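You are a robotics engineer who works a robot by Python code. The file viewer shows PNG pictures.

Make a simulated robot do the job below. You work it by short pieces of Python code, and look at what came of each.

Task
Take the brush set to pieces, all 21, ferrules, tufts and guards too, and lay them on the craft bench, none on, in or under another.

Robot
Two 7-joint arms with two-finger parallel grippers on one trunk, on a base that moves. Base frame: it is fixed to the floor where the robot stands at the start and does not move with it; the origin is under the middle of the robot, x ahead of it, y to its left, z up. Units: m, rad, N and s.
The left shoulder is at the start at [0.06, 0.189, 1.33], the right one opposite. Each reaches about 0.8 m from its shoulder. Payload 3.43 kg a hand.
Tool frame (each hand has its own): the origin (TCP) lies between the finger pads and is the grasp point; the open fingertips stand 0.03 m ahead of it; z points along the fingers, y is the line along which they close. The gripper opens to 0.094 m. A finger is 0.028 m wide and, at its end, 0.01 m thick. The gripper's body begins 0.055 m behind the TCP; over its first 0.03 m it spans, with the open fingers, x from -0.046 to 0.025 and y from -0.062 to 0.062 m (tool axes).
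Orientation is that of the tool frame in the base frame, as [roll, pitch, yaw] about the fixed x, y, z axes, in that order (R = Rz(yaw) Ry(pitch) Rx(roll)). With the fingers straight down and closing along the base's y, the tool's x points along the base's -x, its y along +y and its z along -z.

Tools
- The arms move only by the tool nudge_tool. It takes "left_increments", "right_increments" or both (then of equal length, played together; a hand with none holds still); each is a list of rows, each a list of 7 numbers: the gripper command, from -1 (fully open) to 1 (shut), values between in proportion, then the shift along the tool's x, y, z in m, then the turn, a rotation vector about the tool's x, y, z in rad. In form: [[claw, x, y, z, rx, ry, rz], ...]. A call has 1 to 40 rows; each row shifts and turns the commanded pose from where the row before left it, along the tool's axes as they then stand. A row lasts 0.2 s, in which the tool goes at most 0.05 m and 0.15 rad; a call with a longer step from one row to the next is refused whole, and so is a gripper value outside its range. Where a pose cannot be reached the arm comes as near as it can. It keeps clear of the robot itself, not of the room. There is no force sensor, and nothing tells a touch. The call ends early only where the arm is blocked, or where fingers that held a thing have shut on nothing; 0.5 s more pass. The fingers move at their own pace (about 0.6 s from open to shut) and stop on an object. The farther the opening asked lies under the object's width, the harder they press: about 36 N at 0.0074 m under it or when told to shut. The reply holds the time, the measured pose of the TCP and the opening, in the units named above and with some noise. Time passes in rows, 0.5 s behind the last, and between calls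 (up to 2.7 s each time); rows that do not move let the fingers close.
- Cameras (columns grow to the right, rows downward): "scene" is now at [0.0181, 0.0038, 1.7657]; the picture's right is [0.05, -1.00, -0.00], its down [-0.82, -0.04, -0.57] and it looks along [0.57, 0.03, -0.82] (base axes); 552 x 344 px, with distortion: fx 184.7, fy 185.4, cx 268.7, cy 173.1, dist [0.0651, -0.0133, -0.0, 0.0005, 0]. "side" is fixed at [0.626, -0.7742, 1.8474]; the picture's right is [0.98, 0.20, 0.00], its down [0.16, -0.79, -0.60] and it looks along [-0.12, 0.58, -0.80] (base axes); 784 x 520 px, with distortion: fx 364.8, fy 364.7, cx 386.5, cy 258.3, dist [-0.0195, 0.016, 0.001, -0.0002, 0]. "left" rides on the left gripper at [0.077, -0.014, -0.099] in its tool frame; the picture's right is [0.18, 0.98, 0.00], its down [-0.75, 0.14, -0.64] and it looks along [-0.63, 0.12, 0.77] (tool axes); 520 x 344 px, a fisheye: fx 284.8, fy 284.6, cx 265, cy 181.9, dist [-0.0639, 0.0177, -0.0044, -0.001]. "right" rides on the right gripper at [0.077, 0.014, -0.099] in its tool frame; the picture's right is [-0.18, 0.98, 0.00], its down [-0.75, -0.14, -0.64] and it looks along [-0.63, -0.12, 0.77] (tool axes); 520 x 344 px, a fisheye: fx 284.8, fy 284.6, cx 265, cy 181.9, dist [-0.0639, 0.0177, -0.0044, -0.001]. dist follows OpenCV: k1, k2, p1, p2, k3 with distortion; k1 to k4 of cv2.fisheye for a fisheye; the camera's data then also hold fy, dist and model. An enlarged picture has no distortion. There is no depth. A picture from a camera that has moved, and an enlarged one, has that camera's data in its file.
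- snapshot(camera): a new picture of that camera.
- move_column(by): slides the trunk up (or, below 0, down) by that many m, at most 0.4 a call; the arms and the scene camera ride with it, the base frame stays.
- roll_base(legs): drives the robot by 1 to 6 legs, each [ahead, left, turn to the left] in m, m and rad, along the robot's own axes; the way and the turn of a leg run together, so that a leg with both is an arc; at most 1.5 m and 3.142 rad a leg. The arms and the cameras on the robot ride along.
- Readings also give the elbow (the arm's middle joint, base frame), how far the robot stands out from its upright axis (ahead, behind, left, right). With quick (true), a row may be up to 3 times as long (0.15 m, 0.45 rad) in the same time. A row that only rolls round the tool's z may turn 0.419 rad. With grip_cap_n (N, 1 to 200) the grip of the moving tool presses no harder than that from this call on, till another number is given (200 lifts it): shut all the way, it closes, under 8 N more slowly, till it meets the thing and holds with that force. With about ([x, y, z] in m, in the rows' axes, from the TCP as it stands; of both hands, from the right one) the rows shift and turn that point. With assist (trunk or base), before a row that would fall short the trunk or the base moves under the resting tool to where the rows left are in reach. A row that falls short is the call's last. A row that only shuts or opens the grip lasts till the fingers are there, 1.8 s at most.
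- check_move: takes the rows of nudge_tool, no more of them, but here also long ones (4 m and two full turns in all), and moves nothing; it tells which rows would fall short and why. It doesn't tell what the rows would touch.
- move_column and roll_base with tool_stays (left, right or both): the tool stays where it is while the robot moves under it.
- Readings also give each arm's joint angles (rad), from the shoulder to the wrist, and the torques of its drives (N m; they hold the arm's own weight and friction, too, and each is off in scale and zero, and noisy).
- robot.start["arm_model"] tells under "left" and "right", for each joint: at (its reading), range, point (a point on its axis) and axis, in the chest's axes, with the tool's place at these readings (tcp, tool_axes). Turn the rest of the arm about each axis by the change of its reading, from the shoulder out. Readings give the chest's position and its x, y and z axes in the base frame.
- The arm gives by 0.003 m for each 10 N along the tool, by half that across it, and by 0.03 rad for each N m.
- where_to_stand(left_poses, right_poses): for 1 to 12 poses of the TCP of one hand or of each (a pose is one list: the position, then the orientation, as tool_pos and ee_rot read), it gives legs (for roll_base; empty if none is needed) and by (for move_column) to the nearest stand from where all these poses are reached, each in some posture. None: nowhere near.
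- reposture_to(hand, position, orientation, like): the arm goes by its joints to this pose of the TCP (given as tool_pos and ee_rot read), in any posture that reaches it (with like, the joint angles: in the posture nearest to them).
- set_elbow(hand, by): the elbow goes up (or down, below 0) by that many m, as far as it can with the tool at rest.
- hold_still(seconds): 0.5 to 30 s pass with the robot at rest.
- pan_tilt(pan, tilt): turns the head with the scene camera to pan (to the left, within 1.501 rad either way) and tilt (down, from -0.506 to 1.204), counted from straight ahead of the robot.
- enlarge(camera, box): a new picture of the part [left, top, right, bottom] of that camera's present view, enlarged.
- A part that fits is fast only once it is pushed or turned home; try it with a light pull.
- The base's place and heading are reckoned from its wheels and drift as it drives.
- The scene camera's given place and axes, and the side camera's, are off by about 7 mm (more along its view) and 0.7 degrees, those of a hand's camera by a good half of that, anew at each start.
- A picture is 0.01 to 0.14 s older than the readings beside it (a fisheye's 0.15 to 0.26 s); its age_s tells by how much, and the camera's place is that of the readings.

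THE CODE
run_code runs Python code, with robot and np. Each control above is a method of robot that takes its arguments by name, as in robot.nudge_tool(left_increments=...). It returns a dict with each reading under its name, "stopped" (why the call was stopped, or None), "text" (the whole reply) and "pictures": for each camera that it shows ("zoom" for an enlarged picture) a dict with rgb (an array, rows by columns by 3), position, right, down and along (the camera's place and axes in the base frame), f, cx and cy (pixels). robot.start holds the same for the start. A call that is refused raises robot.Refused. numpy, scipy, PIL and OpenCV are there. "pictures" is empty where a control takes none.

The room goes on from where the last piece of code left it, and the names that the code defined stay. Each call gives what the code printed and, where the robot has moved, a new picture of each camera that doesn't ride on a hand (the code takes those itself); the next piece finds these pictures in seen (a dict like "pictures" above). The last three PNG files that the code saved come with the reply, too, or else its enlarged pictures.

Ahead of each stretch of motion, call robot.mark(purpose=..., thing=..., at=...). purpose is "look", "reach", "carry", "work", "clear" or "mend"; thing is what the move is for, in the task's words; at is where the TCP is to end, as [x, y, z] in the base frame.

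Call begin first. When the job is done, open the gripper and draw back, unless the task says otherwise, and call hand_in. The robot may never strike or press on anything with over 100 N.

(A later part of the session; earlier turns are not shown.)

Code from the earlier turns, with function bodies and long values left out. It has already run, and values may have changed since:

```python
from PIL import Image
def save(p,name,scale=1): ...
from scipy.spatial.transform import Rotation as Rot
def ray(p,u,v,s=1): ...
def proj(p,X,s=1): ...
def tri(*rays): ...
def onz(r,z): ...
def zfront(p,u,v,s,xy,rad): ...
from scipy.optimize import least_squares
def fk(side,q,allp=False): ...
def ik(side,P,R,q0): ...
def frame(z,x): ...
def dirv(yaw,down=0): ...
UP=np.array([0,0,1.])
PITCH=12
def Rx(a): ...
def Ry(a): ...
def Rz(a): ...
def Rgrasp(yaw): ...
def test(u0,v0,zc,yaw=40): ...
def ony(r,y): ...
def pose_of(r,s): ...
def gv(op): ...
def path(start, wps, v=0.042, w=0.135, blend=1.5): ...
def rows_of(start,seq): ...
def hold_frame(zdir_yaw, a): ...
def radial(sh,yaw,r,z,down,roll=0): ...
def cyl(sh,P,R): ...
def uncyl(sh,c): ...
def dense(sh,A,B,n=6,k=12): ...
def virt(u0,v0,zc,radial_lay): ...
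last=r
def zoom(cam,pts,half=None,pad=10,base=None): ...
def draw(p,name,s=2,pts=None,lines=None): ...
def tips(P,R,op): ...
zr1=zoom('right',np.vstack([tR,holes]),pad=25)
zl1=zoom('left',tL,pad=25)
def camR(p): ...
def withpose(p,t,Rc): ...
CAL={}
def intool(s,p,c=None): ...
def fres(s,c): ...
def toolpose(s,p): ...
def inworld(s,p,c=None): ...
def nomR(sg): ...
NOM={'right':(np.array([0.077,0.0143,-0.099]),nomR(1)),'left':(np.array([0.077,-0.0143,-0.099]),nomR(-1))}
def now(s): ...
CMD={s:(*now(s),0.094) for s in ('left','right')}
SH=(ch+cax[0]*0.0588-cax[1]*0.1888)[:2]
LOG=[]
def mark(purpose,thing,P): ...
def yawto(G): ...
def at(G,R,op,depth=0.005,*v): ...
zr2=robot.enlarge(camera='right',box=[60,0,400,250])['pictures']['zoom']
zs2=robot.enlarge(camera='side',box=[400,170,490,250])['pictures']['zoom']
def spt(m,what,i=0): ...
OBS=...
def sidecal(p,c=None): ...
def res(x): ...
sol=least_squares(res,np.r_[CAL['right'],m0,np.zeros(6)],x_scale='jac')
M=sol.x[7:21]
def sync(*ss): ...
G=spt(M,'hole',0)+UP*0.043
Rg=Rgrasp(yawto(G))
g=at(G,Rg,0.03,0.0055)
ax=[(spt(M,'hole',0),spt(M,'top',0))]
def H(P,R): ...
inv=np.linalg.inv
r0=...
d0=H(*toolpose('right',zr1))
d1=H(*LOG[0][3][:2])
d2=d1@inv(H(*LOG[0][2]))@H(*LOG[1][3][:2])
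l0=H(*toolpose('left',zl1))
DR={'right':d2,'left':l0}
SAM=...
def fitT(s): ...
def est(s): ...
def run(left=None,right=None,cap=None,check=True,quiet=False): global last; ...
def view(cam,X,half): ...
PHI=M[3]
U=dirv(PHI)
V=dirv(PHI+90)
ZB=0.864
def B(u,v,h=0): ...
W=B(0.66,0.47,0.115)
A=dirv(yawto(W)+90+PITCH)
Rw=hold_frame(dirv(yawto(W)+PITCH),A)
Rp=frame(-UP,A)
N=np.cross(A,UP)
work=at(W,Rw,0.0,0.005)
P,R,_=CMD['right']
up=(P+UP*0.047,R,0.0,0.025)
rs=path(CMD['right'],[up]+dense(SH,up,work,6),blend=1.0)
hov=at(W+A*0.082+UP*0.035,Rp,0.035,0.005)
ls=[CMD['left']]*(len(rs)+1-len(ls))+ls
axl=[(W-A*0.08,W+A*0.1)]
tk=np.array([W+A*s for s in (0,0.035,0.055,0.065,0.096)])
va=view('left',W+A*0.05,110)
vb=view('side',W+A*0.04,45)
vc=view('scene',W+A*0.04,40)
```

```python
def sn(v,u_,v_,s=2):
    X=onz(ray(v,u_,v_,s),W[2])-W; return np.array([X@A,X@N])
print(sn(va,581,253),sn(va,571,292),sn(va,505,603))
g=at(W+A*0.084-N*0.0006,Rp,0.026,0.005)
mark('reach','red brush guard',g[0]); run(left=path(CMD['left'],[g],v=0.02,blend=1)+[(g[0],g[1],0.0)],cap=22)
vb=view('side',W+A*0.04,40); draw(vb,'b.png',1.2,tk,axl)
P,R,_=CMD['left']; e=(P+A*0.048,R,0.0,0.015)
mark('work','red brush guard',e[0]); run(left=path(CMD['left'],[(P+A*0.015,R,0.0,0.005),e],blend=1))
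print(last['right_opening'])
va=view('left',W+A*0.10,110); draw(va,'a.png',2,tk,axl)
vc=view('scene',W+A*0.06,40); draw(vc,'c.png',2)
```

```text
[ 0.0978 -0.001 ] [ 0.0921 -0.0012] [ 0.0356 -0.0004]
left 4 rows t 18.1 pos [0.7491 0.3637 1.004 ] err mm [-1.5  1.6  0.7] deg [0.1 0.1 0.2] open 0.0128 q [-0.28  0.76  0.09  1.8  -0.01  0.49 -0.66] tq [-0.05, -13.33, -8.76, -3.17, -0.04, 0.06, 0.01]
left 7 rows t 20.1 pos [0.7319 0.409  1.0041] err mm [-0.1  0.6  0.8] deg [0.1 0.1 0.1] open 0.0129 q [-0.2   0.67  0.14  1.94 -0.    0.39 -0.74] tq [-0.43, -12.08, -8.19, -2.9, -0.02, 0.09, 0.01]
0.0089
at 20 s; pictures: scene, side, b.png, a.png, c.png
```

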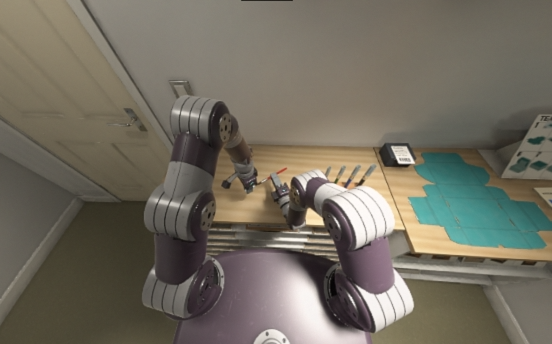

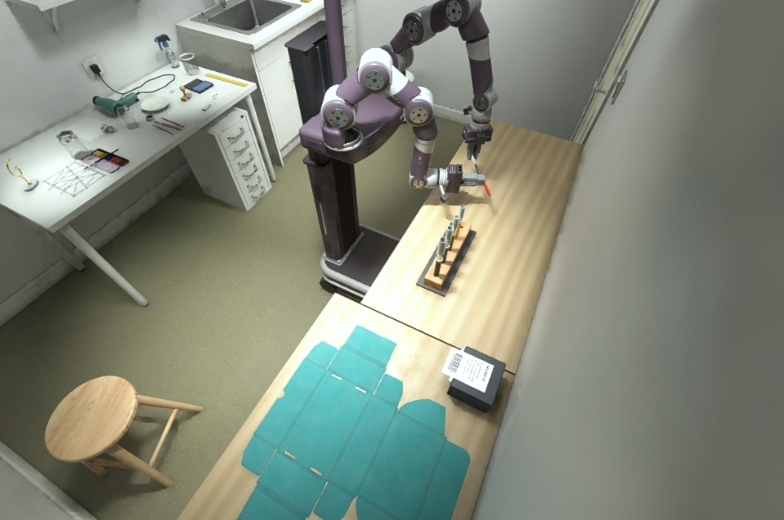

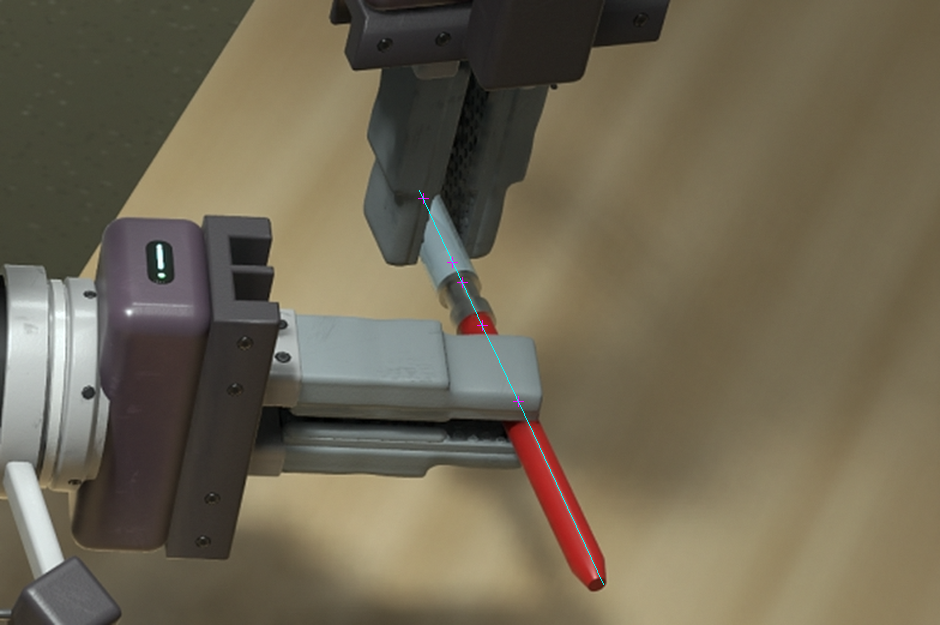

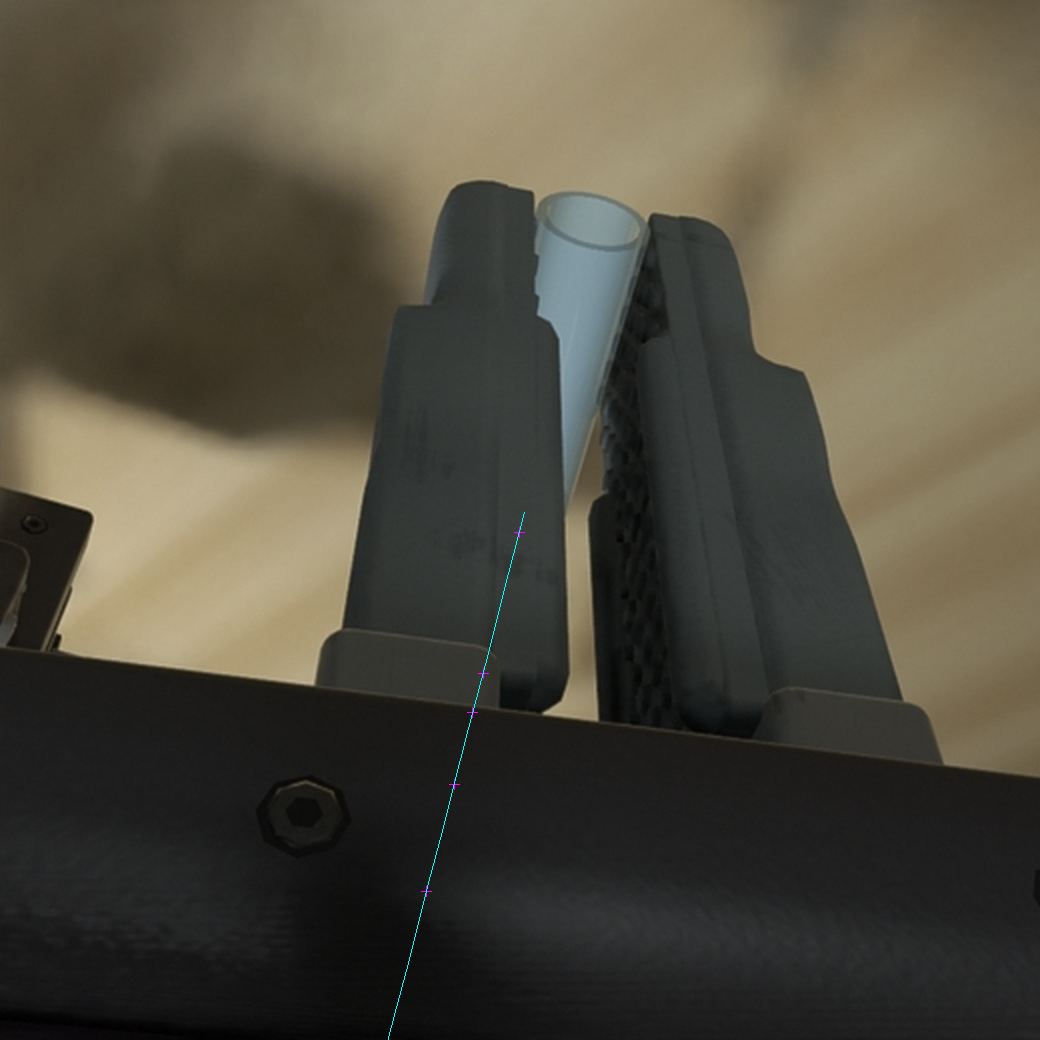

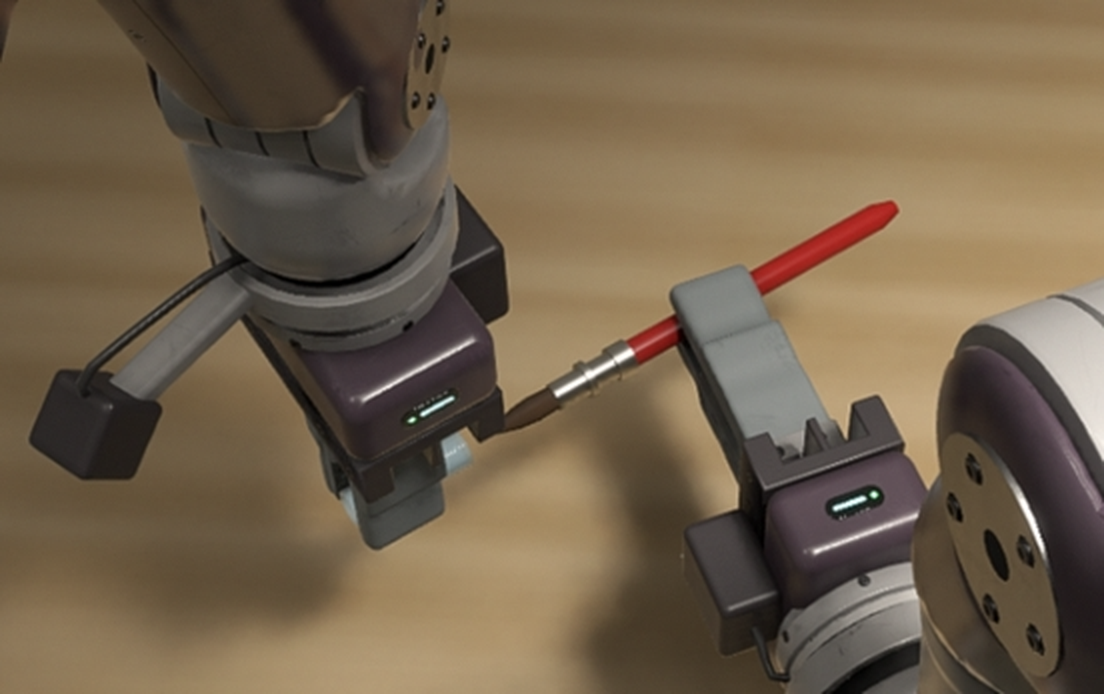

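```python
def repose(p,T,s='right'):
    return withpose(p,T[:3,3]+T[:3,:3]@NOM[s][0],T[:3,:3]@NOM[s][1])
Tr=fitT('right')
OBS[0]=(repose(zr1,Tr@d0),)+OBS[0][1:]; OBS[1]=(repose(zr2,Tr@d1),)+OBS[1][1:]
T1=Tr@d1; SF=[(zs2,2,(T1@[-0.0135,0.0147,0.0295,1])[:3],(961,489)),(zs2,2,(T1@[0.0135,0.0147,0.0295,1])[:3],(926,562))]
sol2=least_squares(res,sol.x,x_scale='jac'); M2=sol2.x[7:21]
print(sol2.cost,sol.cost,sol2.x[:7],M2,'plate bottom',spt(M2,'pbfl'))
ZT=spt(M2,'pbfl')[2]-0.0018; print('bench',ZT)
COL=[0.825,0.79,0.752,0.711,0.667]; ROW={'guard':0.555,'tuft':0.625,'ferrule':0.69}
Rl=frame(-UP,-U)
def spot(u,v,z): X=B(u,v); X[2]=z; return X
L=spot(ROW['guard'],COL[0],ZT+0.0065)
seq=path(CMD['left'],[at(L+UP*0.025,Rl,0,0.005),at(L,Rl,0,0.005,0.012)])
mark('carry','red brush guard',seq[-1][0]); run(left=seq)
va=view('left',L,80); draw(va,'a.png',1.5)
vb=view('side',L,30); draw(vb,'b.png',1.2,tips(*CMD['left'][:2],0.013))
```

```text
48.94684551820565 46.7926984386055 [ 0.0002  0.0012 -0.0025  0.0067 -0.0142 -0.0049  0.0137] [  0.73     0.1131   0.9069 -15.4058   0.0555   0.0274   0.0275   0.0354   0.0493   0.0371   0.0072   0.0791   0.1402   0.0071] plate bottom [0.6923 0.1619 0.8642]
bench 0.8624330554089721
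left 11 rows t 23.1 pos [0.7732 0.6555 0.8939] err mm [ 0.5 -0.7 -0.9] deg [ 0.2  0.  -0.1] open 0.0129 q [ 0.48  0.96  0.24  1.72 -0.01  0.22 -0.48] tq [-0.38, -13.82, -8.15, -1.93, 0.07, 0.04, 0.0]
at 23 s; pictures: scene, side, a.png, b.png
```

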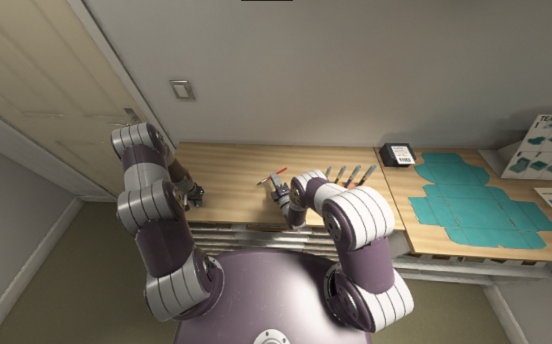

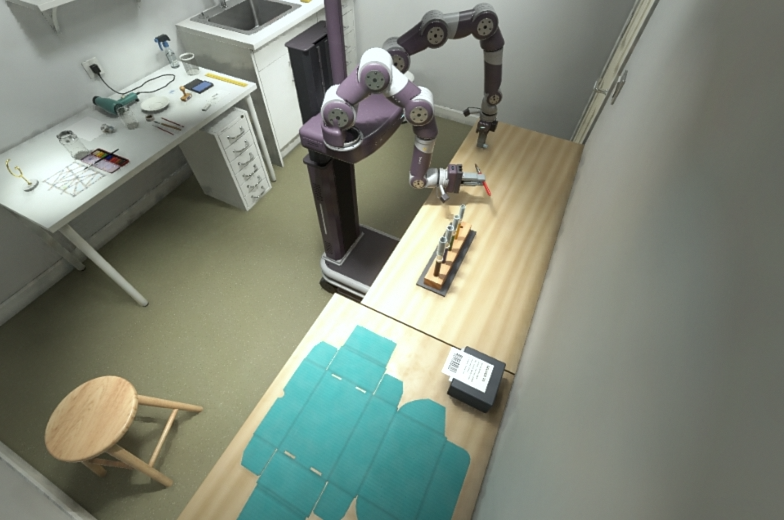

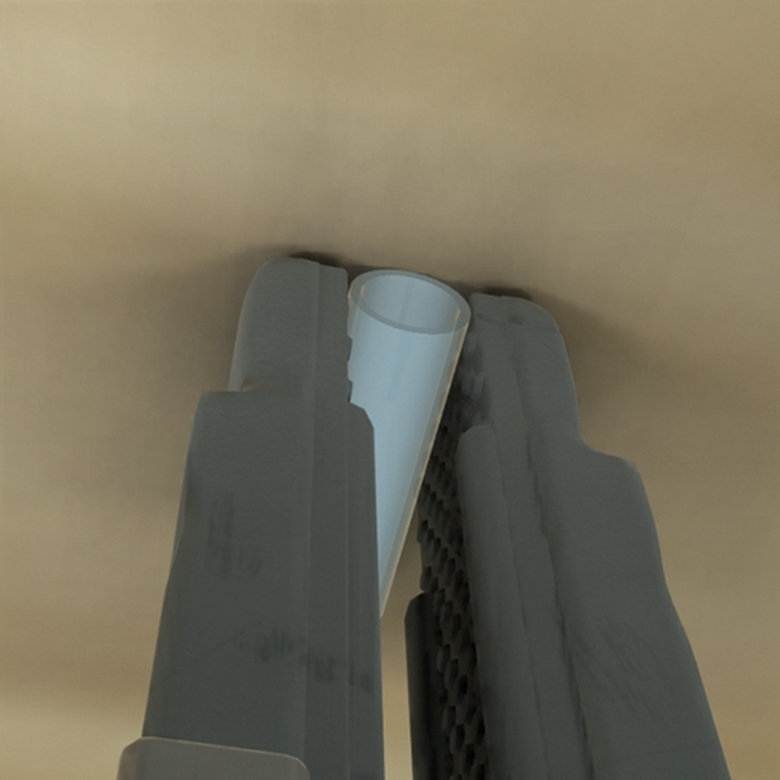

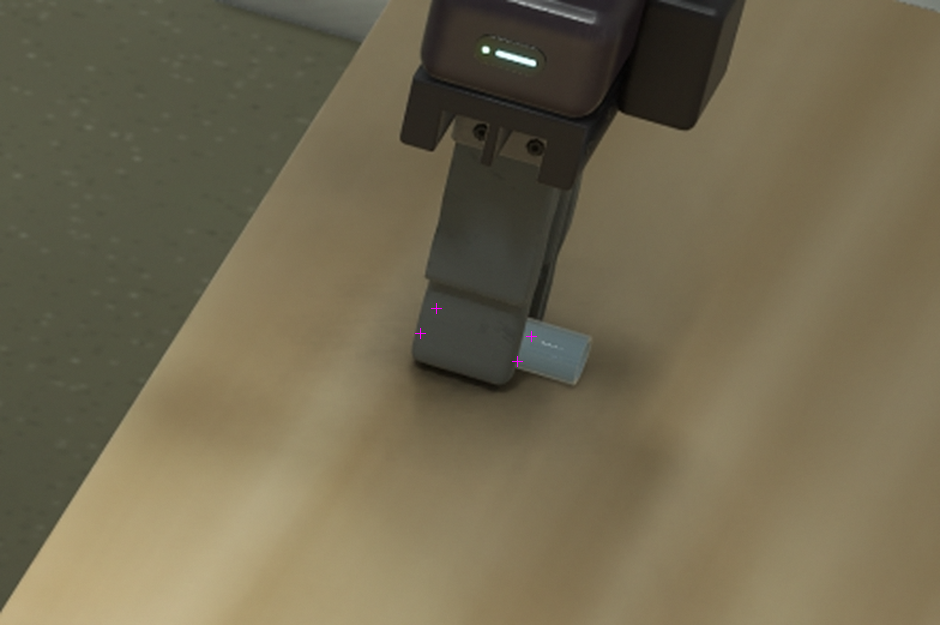

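```python
def side_by_side(ims,name):
    h=max(i.height for i in ims); im=Image.new('RGB',(sum(i.width for i in ims),h)); x=0
    for i in ims: im.paste(i,(x,0)); x+=i.width
    im.save(name)
P,R,_=CMD['left']
mark('clear','red brush guard',P); run(left=[(P,R,0.023)])
va2=view('left',L,80); side_by_side([draw(va,None,1.5),draw(va2,None,1.5)],'c.png')
hov=at(W+A*0.082+UP*0.025,Rp,0.028,0.004)
mark('reach','red brush tuft',hov[0])
run(left=path(CMD['left'],[(P+UP*0.04,R,0.023,0.03),at(W+A*0.12+UP*0.03,Rp,0.028,0.004),hov]))
va=view('left',W+A*0.065,80); draw(va,'a.png',2,tk,axl)
vb=view('side',(L+W)/2,55); draw(vb,'b.png',1.5,[L])
```

```text
left 1 rows t 23.7 pos [0.7734 0.6554 0.8938] err mm [ 0.4 -0.8 -1. ] deg [ 0.1  0.2 -0.1] open 0.0226 q [ 0.48  0.96  0.24  1.72 -0.    0.22 -0.48] tq [-0.1, -13.98, -7.78, -1.84, 0.03, 0.0, -0.01]
left 11 rows t 26.7 pos [0.7504 0.3621 1.03  ] err mm [-0.   1.4  2.4] deg [-0.2  0.   0.1] open 0.0288 q [-0.28  0.67  0.14  1.77  0.    0.56 -0.67] tq [-0.12, -12.73, -8.75, -3.54, 0.04, -0.02, -0.03]
at 27 s; pictures: scene, side, c.png, a.png, b.png
```

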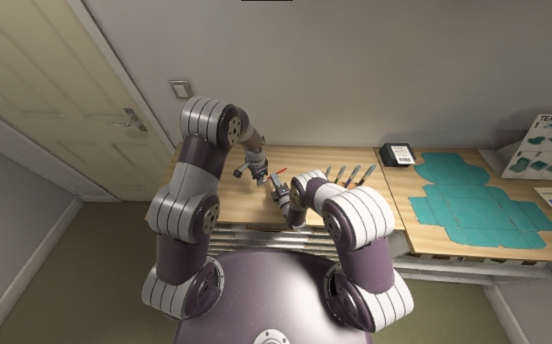

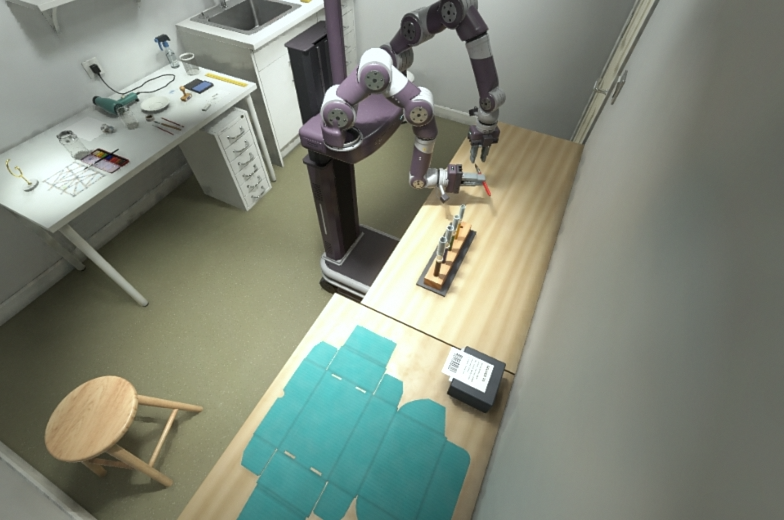

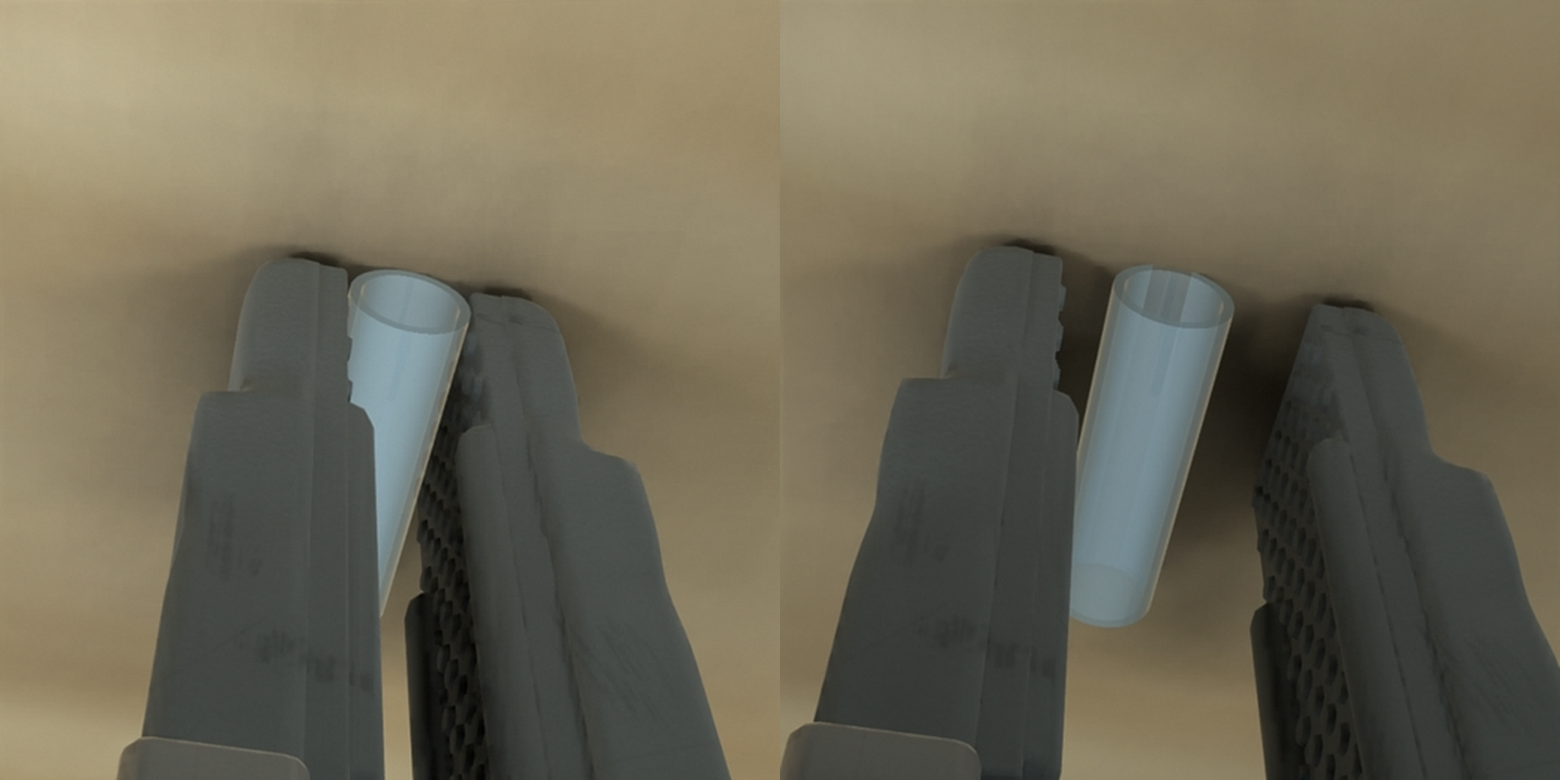

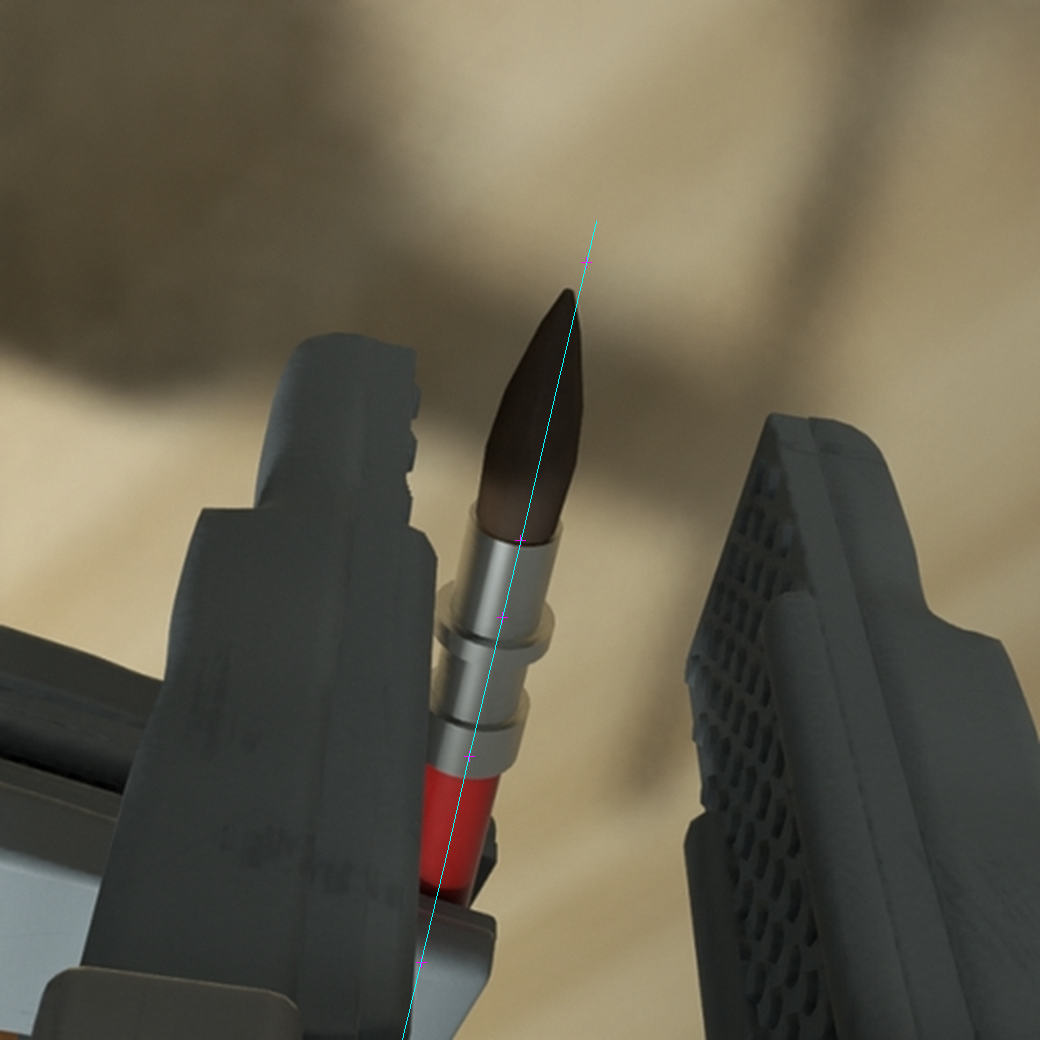

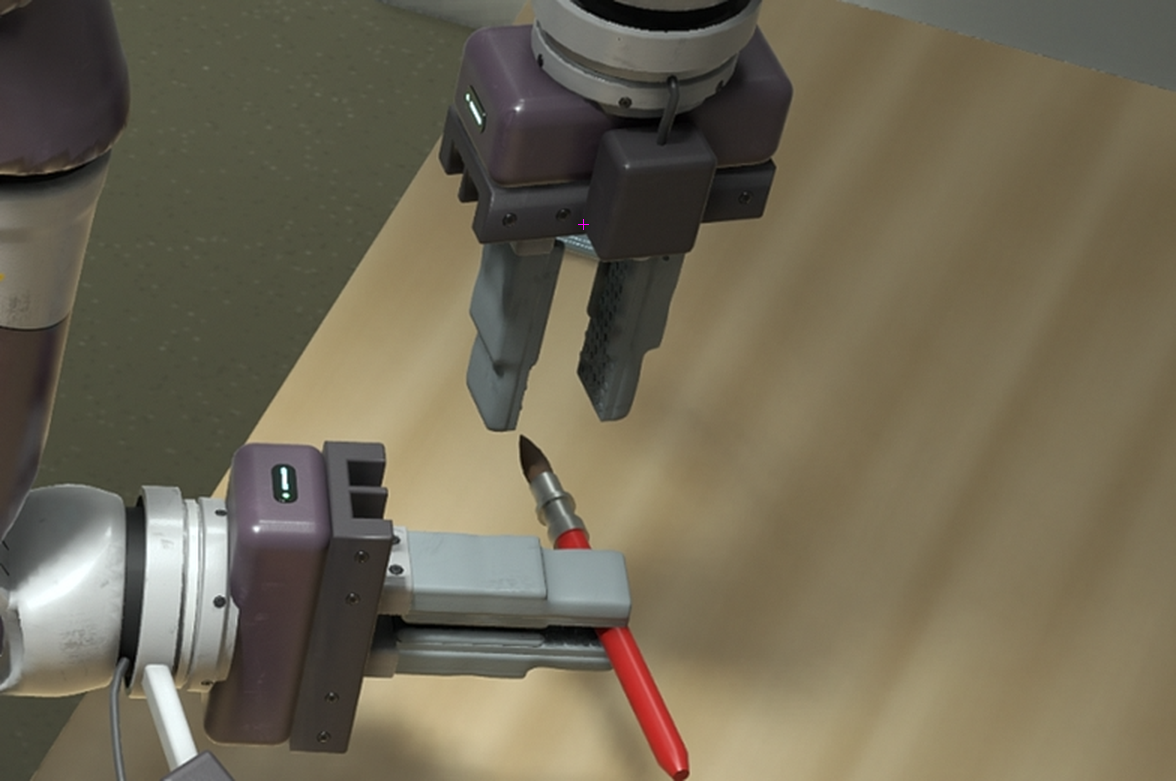

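```python
ft=sn(va,517,520); print(ft,sn(va,569,290),sn(va,495,620),sn(va,474,745))
def grab(name,s,n,depth,dia,cap=22):
    g=at(W+A*s+N*n,Rp,dia+0.012,depth)
    mark('reach',name,g[0]); run(left=path(CMD['left'],[g],v=0.02,blend=1)+[(g[0],g[1],0.0)],cap=cap)
def pull(name,d):
    P,R,_=CMD['left']; e=(P+A*d,R,0.0,0.015)
    mark('work',name,e[0]); run(left=path(CMD['left'],[(P+A*0.014,R,0.0,0.005),e],blend=1)); print('right opening',last['right_opening'])
grab('red brush tuft',ft[0]+0.0158,ft[1],0.0042,0.010)
v0=view('scene',W+A*0.06,36)
pull('red brush tuft',0.03)
va=view('left',W+A*0.10,80); vb=view('side',W+A*0.05,36); vc=view('scene',W+A*0.06,36)
side_by_side([draw(va,None,1.3),draw(vb,None,1.3,tk)],'a.png'); side_by_side([draw(v0,None,1.5),draw(vc,None,1.5)],'b.png')
```

```text
[ 0.0674 -0.0009] [ 0.0931 -0.001 ] [ 0.0545 -0.0007] [0.0368 0.0002]
left 4 rows t 28.6 pos [0.7491 0.3629 1.0048] err mm [ 0.2 -0.3  0.4] deg [-0.2  0.   0.1] open 0.0075 q [-0.28  0.72  0.17  1.76  0.    0.49 -0.67] tq [0.1, -12.81, -8.93, -3.4, -0.03, 0.06, -0.06]
left 5 rows t 30.1 pos [0.7386 0.3909 1.0049] err mm [-0.3 -1.4  1. ] deg [-0.3 -0.   0.1] open 0.0075 q [-0.23  0.66  0.21  1.84  0.01  0.43 -0.72] tq [-0.25, -12.47, -8.57, -2.99, -0.06, 0.1, 0.02]
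right opening 0.0089
at 30 s; pictures: scene, side, a.png, b.png
```

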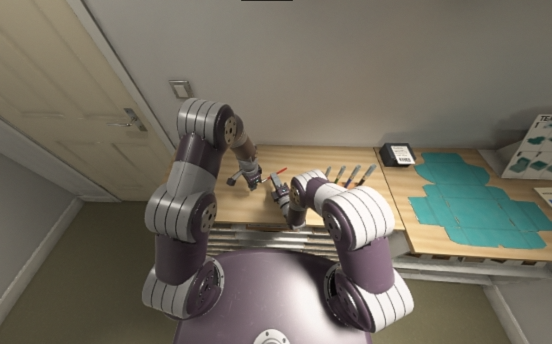

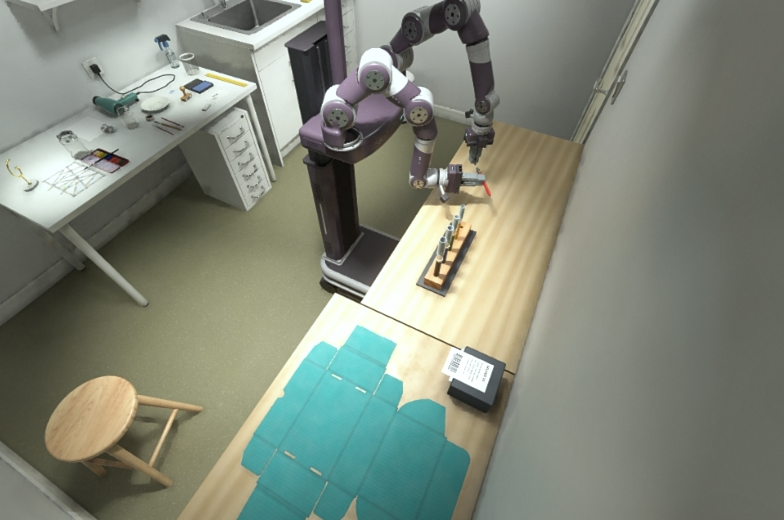

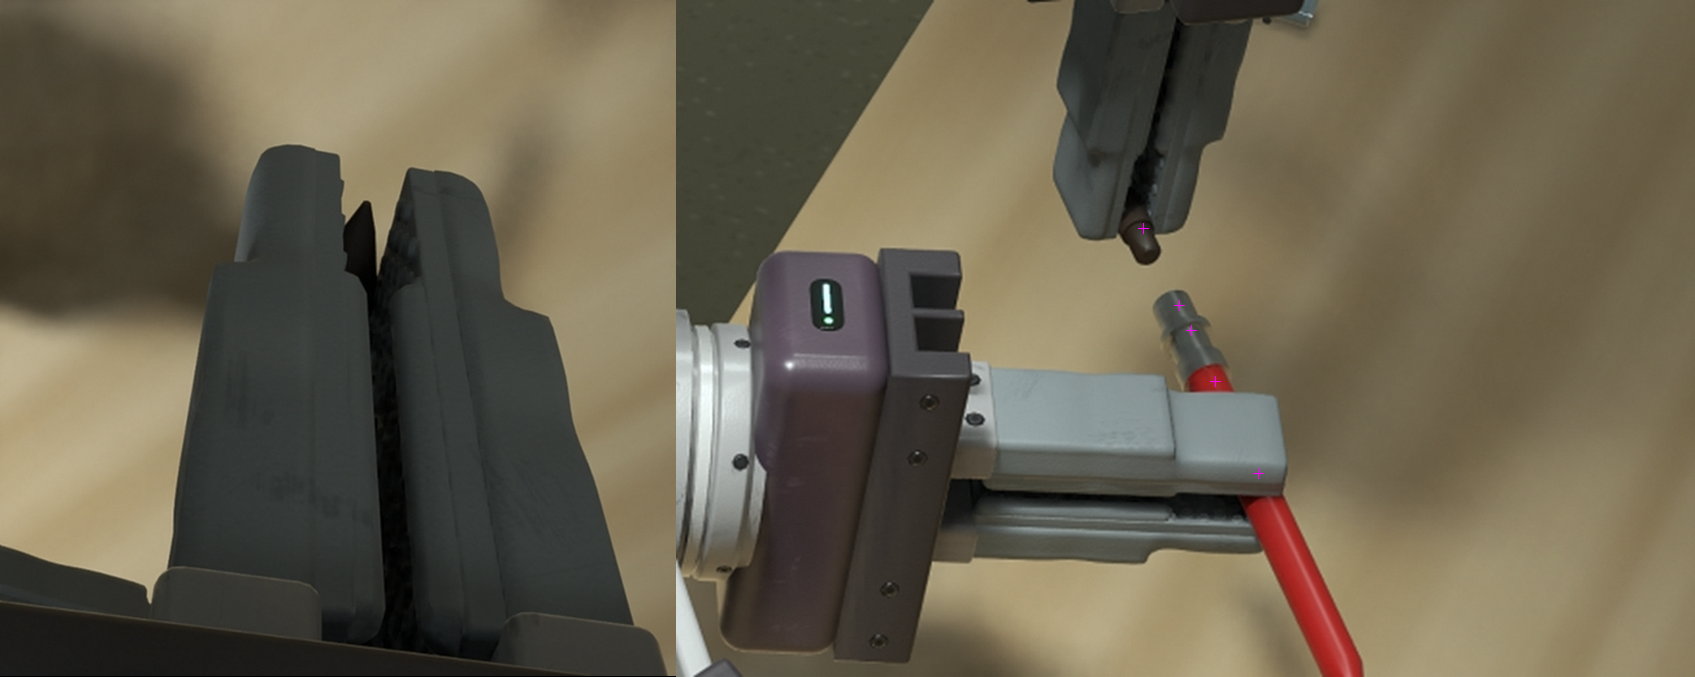

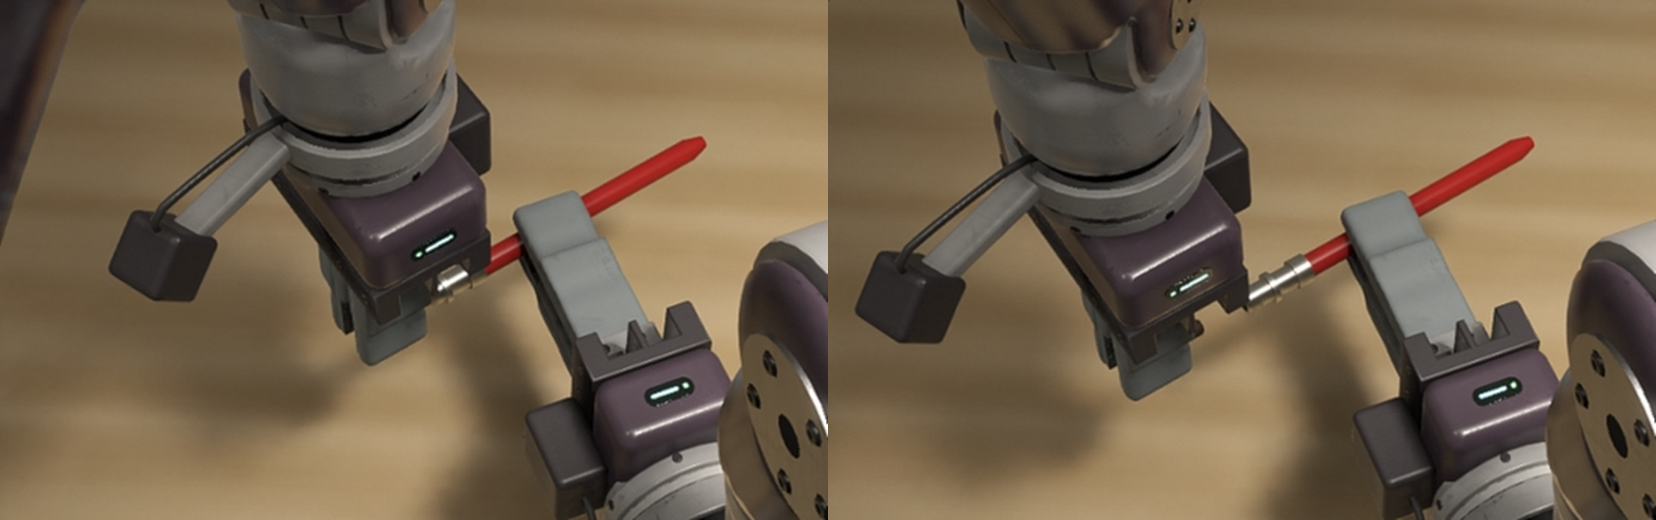

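```python
PLACED={}
def lay(name,kind,i,zc,depth,dia):
    L=spot(ROW[kind],COL[i],ZT+zc); P,R,_=CMD['left']
    wp=[at(L+UP*0.03,Rl,0,depth),at(L,Rl,0,depth,0.012)]
    seq=path(CMD['left'],wp)
    mark('carry',name,seq[-1][0]); run(left=seq)
    P,R,_=CMD['left']; mark('clear',name,P); run(left=[(P,R,dia+0.010)],quiet=True)
    PLACED[name]=L
    return view('left',L,80)
def back(name,s,n,depth,dia,close,cap=22):
    P,R,o=CMD['left']; op=dia+0.016
    wp=[(P+UP*0.04,R,o,0.03),at(W+A*(s+0.04)+N*n+UP*0.035,Rp,op,depth),at(W+A*s+N*n+UP*0.028,Rp,op,depth)]
    if close: wp.append(at(W+A*s+N*n,Rp,op,depth,0.02))
    seq=path(CMD['left'],wp)
    if close: seq.append((*seq[-1][:2],0.0))
    mark('reach',name,seq[-1][0]); run(left=seq,cap=cap)
v1=lay('red brush tuft','tuft',0,0.0048,0.0042,0.009)
back('red brush ferrule',0.053,-0.0006,0.0052,0.013,True)
v0=view('scene',W+A*0.04,36)
pull('red brush ferrule',0.032)
va=view('left',W+A*0.08,80); vb=view('side',W+A*0.05,36); vc=view('scene',W+A*0.04,36)
side_by_side([draw(va,None,1.3),draw(vb,None,1.3)],'a.png'); side_by_side([draw(v0,None,1.5),draw(vc,None,1.5)],'b.png'); draw(v1,'c.png',1.3)
```

```text
left 11 rows t 33.2 pos [0.8407 0.6368 0.893 ] err mm [ 0.1  0.8 -0.5] deg [-0.1 -0.   0. ] open 0.0075 q [ 0.41  1.07  0.21  1.43  0.    0.44 -0.42] tq [-0.52, -15.62, -9.15, -2.57, 0.02, 0.05, 0.01]
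left 14 rows t 38.6 pos [0.7601 0.3347 1.0038] err mm [ 1.1 -0.   1.1] deg [-0.1  0.2  0.1] open 0.0126 q [-0.32  0.75  0.21  1.61  0.    0.57 -0.63] tq [0.58, -13.58, -8.56, -2.97, -0.29, 0.16, 0.02]
Traceback (most recent call last):
  File "code25", line 21, in <module>
    pull('red brush ferrule',0.032)
    ~~~~^^^^^^^^^^^^^^^^^^^^^^^^^^^
  File "code24", line 8, in pull
    mark('work',name,e[0]); run(left=path(CMD['left'],[(P+A*0.014,R,0.0,0.005),e],blend=1)); print('right opening',last['right_opening'])
                            ~~~^^^^^^^^^^^^^^^^^^^^^^^^^^^^^^^^^^^^^^^^^^^^^^^^^^^^^^^^^^^^
  File "code19", line 28, in run
    if last['stopped']: raise RuntimeError(last['text'])
                        ^^^^^^^^^^^^^^^^^^^^^^^^^^^^^^^^
RuntimeError: time: 40.8
left_tool_pos: [0.7491, 0.3661, 1.005]
left_ee_rot: [3.14, 0.003, 1.925]
left_opening: 0.0
left_joint angles: [-0.272, 0.674, 0.251, 1.716, 0.0, 0.496, -0.675]
left_joint torques: [-0.42, -13.05, -9.0, -3.14, -0.09, 0.09, 0.04]
left_elbow: [0.6071, 0.446, 1.4319]
right_tool_pos: [0.7544, 0.2838, 0.978]
right_ee_rot: [-1.575, -0.006, -1.416]
right_opening: 0.0087
right_joint angles: [-0.424, 0.771, 1.258, 1.171, 0.007, -1.625, -1.576]
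right_joint torques: [-0.21, -12.2, -6.15, -1.42, -0.06, -1.1, 0.01]
right_elbow: [0.5307, 0.2475, 1.252]
left joints allow a turn about the tool's z of: [2.269, -3.665]
trunk travel left (down, up): [-0.812, 0.178]
robot x, y, heading: [0.2914, 0.4067, -0.263]
stands out: [0.516, 0.257, 0.27, 0.275]
chest position: [0.292, 0.4076, 1.2396]
chest axes: [[0.9651, -0.2619, -0.0019], [0.2619, 0.9651, -0.0001], [0.0018, -0.0004, 1.0]]
head pan, tilt: [0.049, 0.962]
stopped in row 5 (left hand): the held thing left the tool; the commanded pose is now the measured one
at 41 s; pictures: scene, side, 169_zoom.png, 175_zoom.png
```

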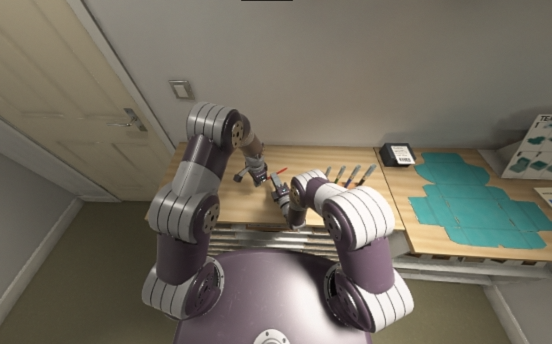

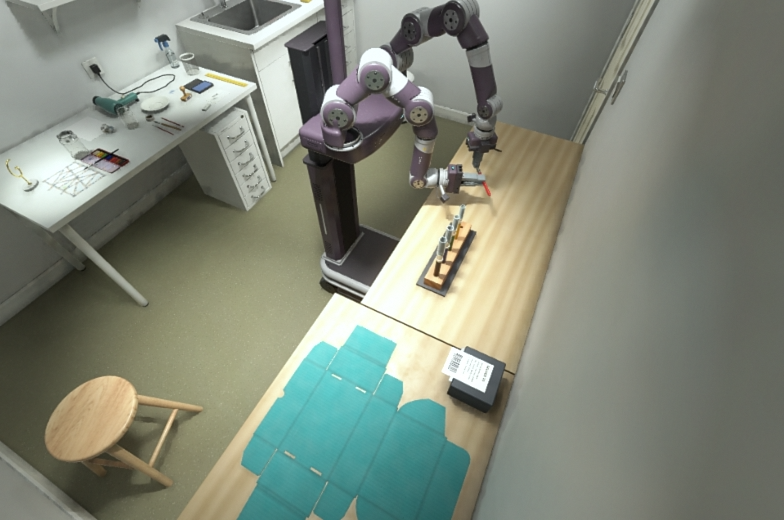

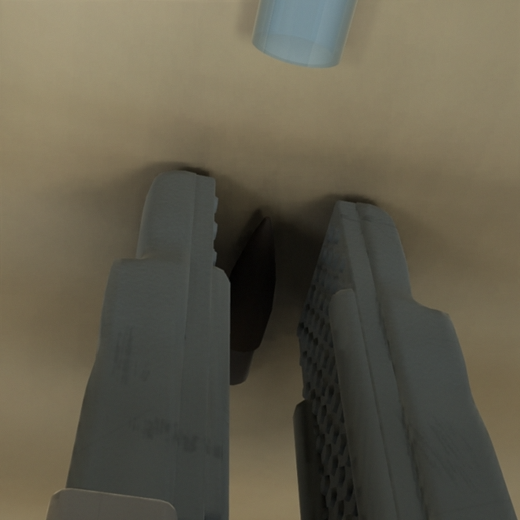

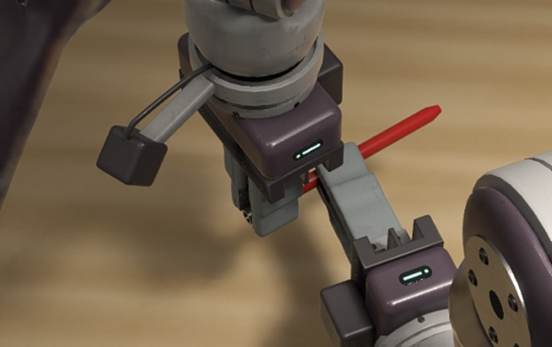

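```python
def reset(s,op):
    a=H(*pose_of(last,s)); b=H(*now(s)); DR[s]=a; SAM[s]=[(a,a),(a,b)]; CMD[s]=(None,None,op); est(s)
oldL=CMD['left']; reset('left',0.0); print(CMD['left'][0]-oldL[0]-A*0.032, now('right')[0]-CMD['right'][0])
va=view('left',W+A*0.06,110); vb=view('side',W+A*0.03,36); vc=view('scene',W+A*0.04,36); vd=view('side',B(0.65,0.62),90)
side_by_side([draw(va,None,1.3),draw(vb,None,1.3)],'a.png'); side_by_side([draw(v0,None,1.5),draw(vc,None,1.5)],'b.png'); draw(vd,'c.png',1.6)
```

```text
[-0.0003  0.0006  0.0011] [ 0.001  -0.0011 -0.0012]
at 41 s; pictures: a.png, b.png, c.png
```

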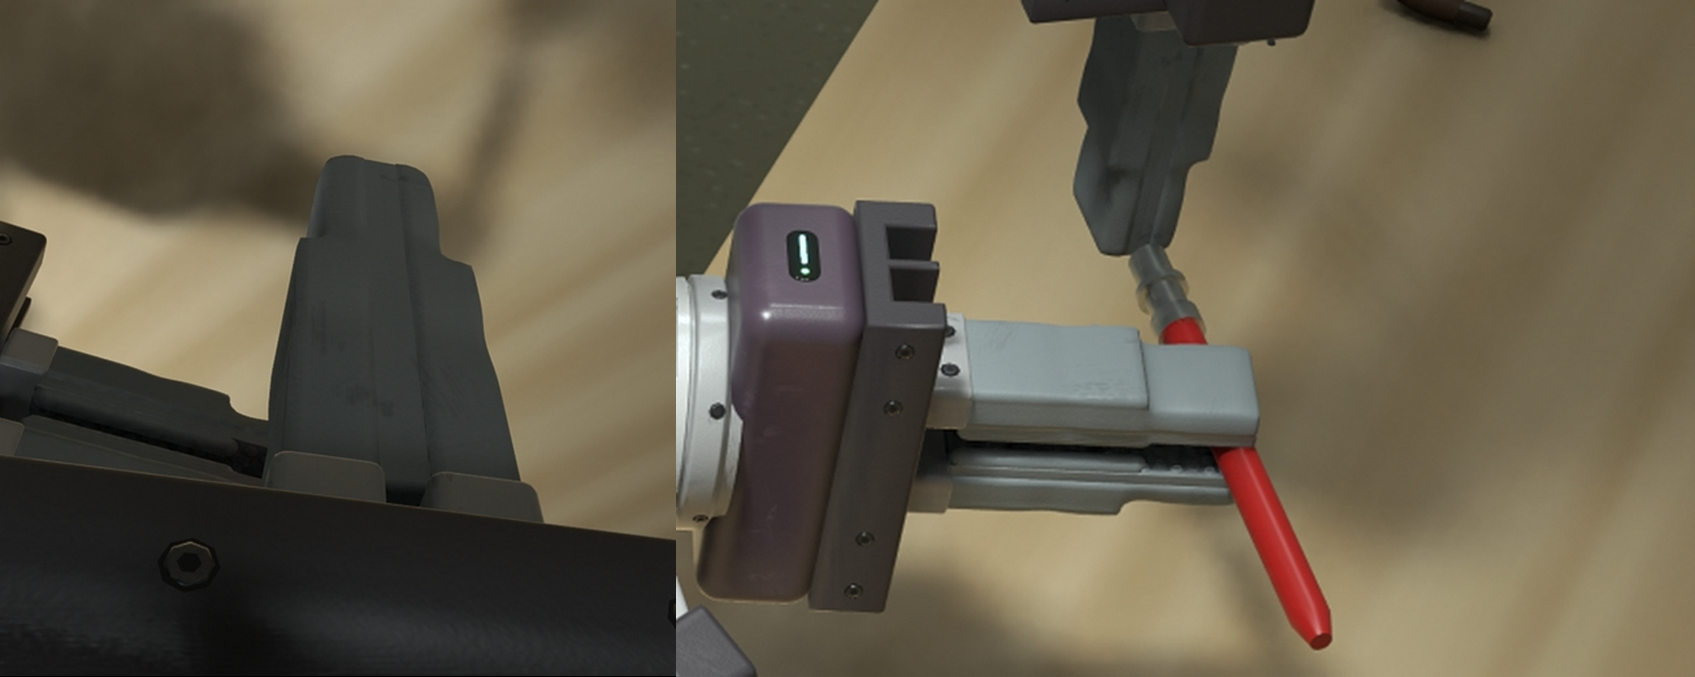

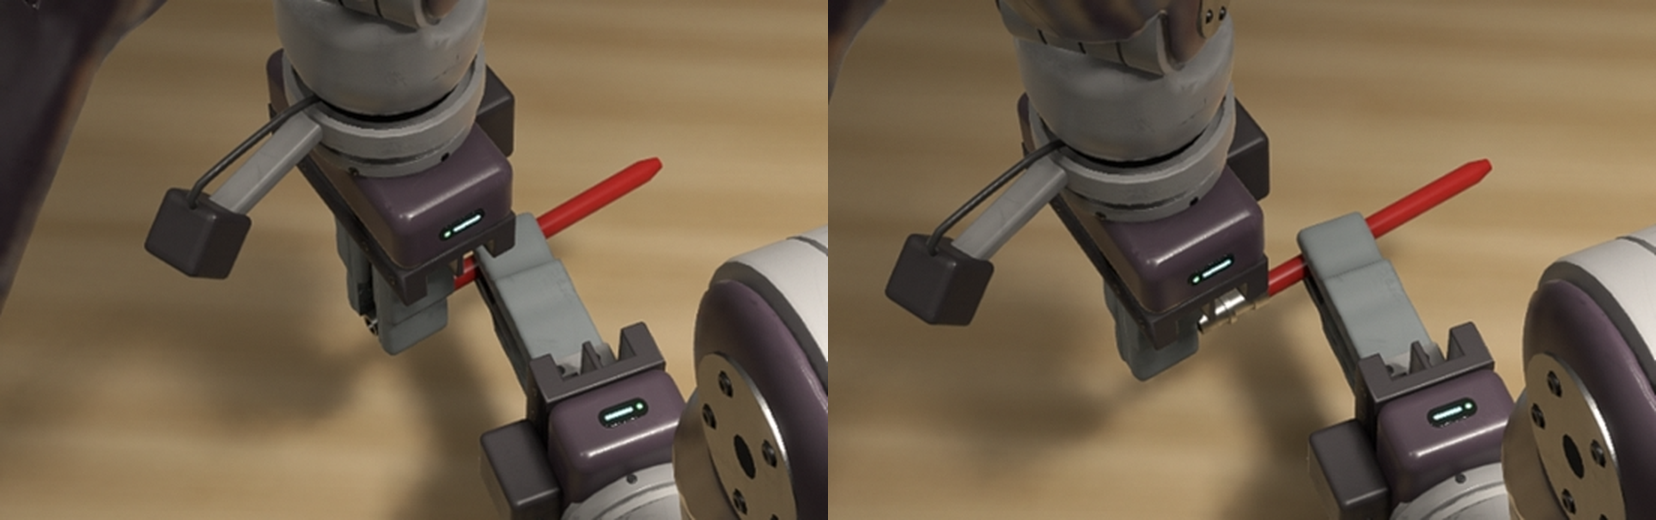

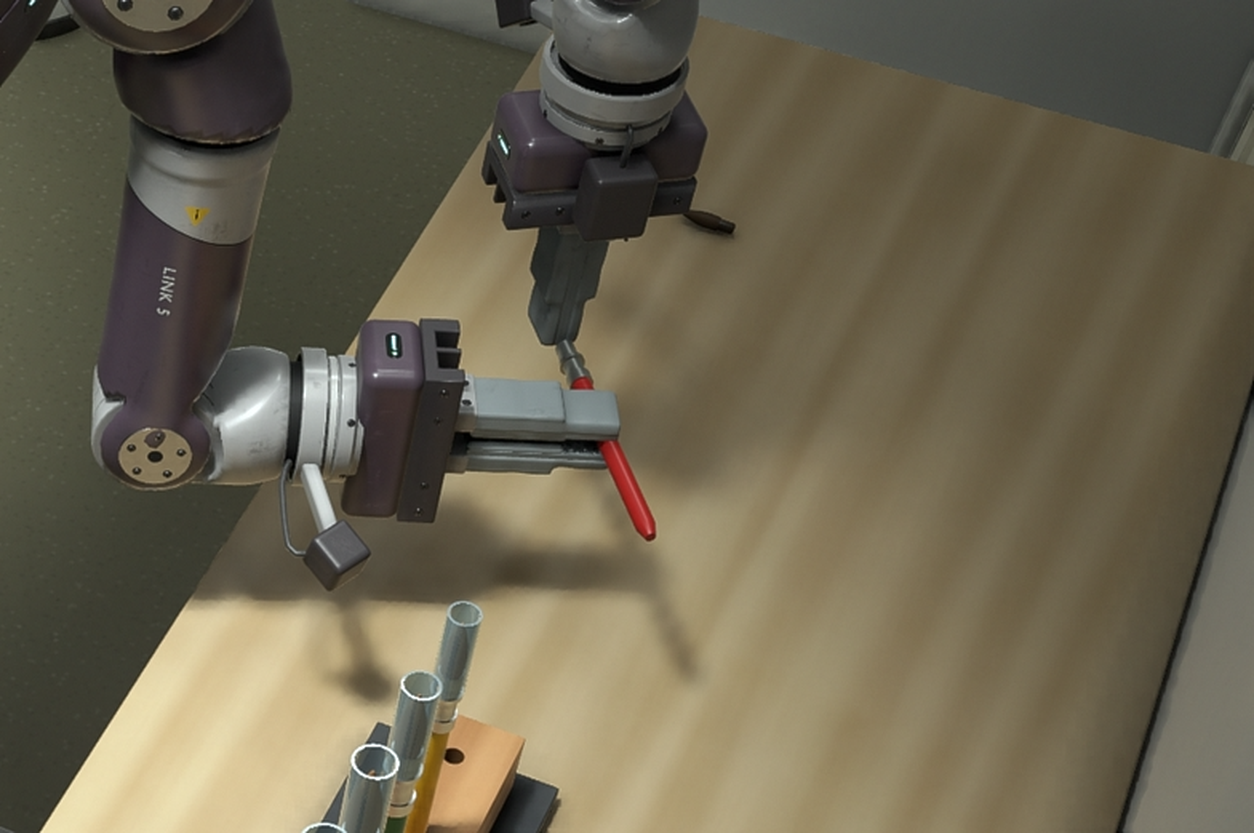

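```python
P,R,_=CMD['left']; g=at(W+A*0.051-N*0.0006,Rp,0.03,0.006)
mark('mend','red brush ferrule',g[0])
run(left=[(P,R,0.03)]+path((P,R,0.03),[g],v=0.02,blend=1),cap=200)
va=view('left',W+A*0.05,50); draw(va,'a.png',2,tk,axl)
vb=view('side',spt(M,'fer',1),25); draw(vb,'b.png',1.5)
```

```text
left 4 rows t 42.2 pos [0.7608 0.3328 1.003 ] err mm [-0.8 -0.9  1. ] deg [0.1 0.1 0.2] open 0.0301 q [-0.32  0.75  0.21  1.6  -0.    0.58 -0.61] tq [-0.02, -14.6, -8.97, -3.29, 0.03, -0.03, -0.06]
at 42 s; pictures: scene, side, a.png, b.png
```

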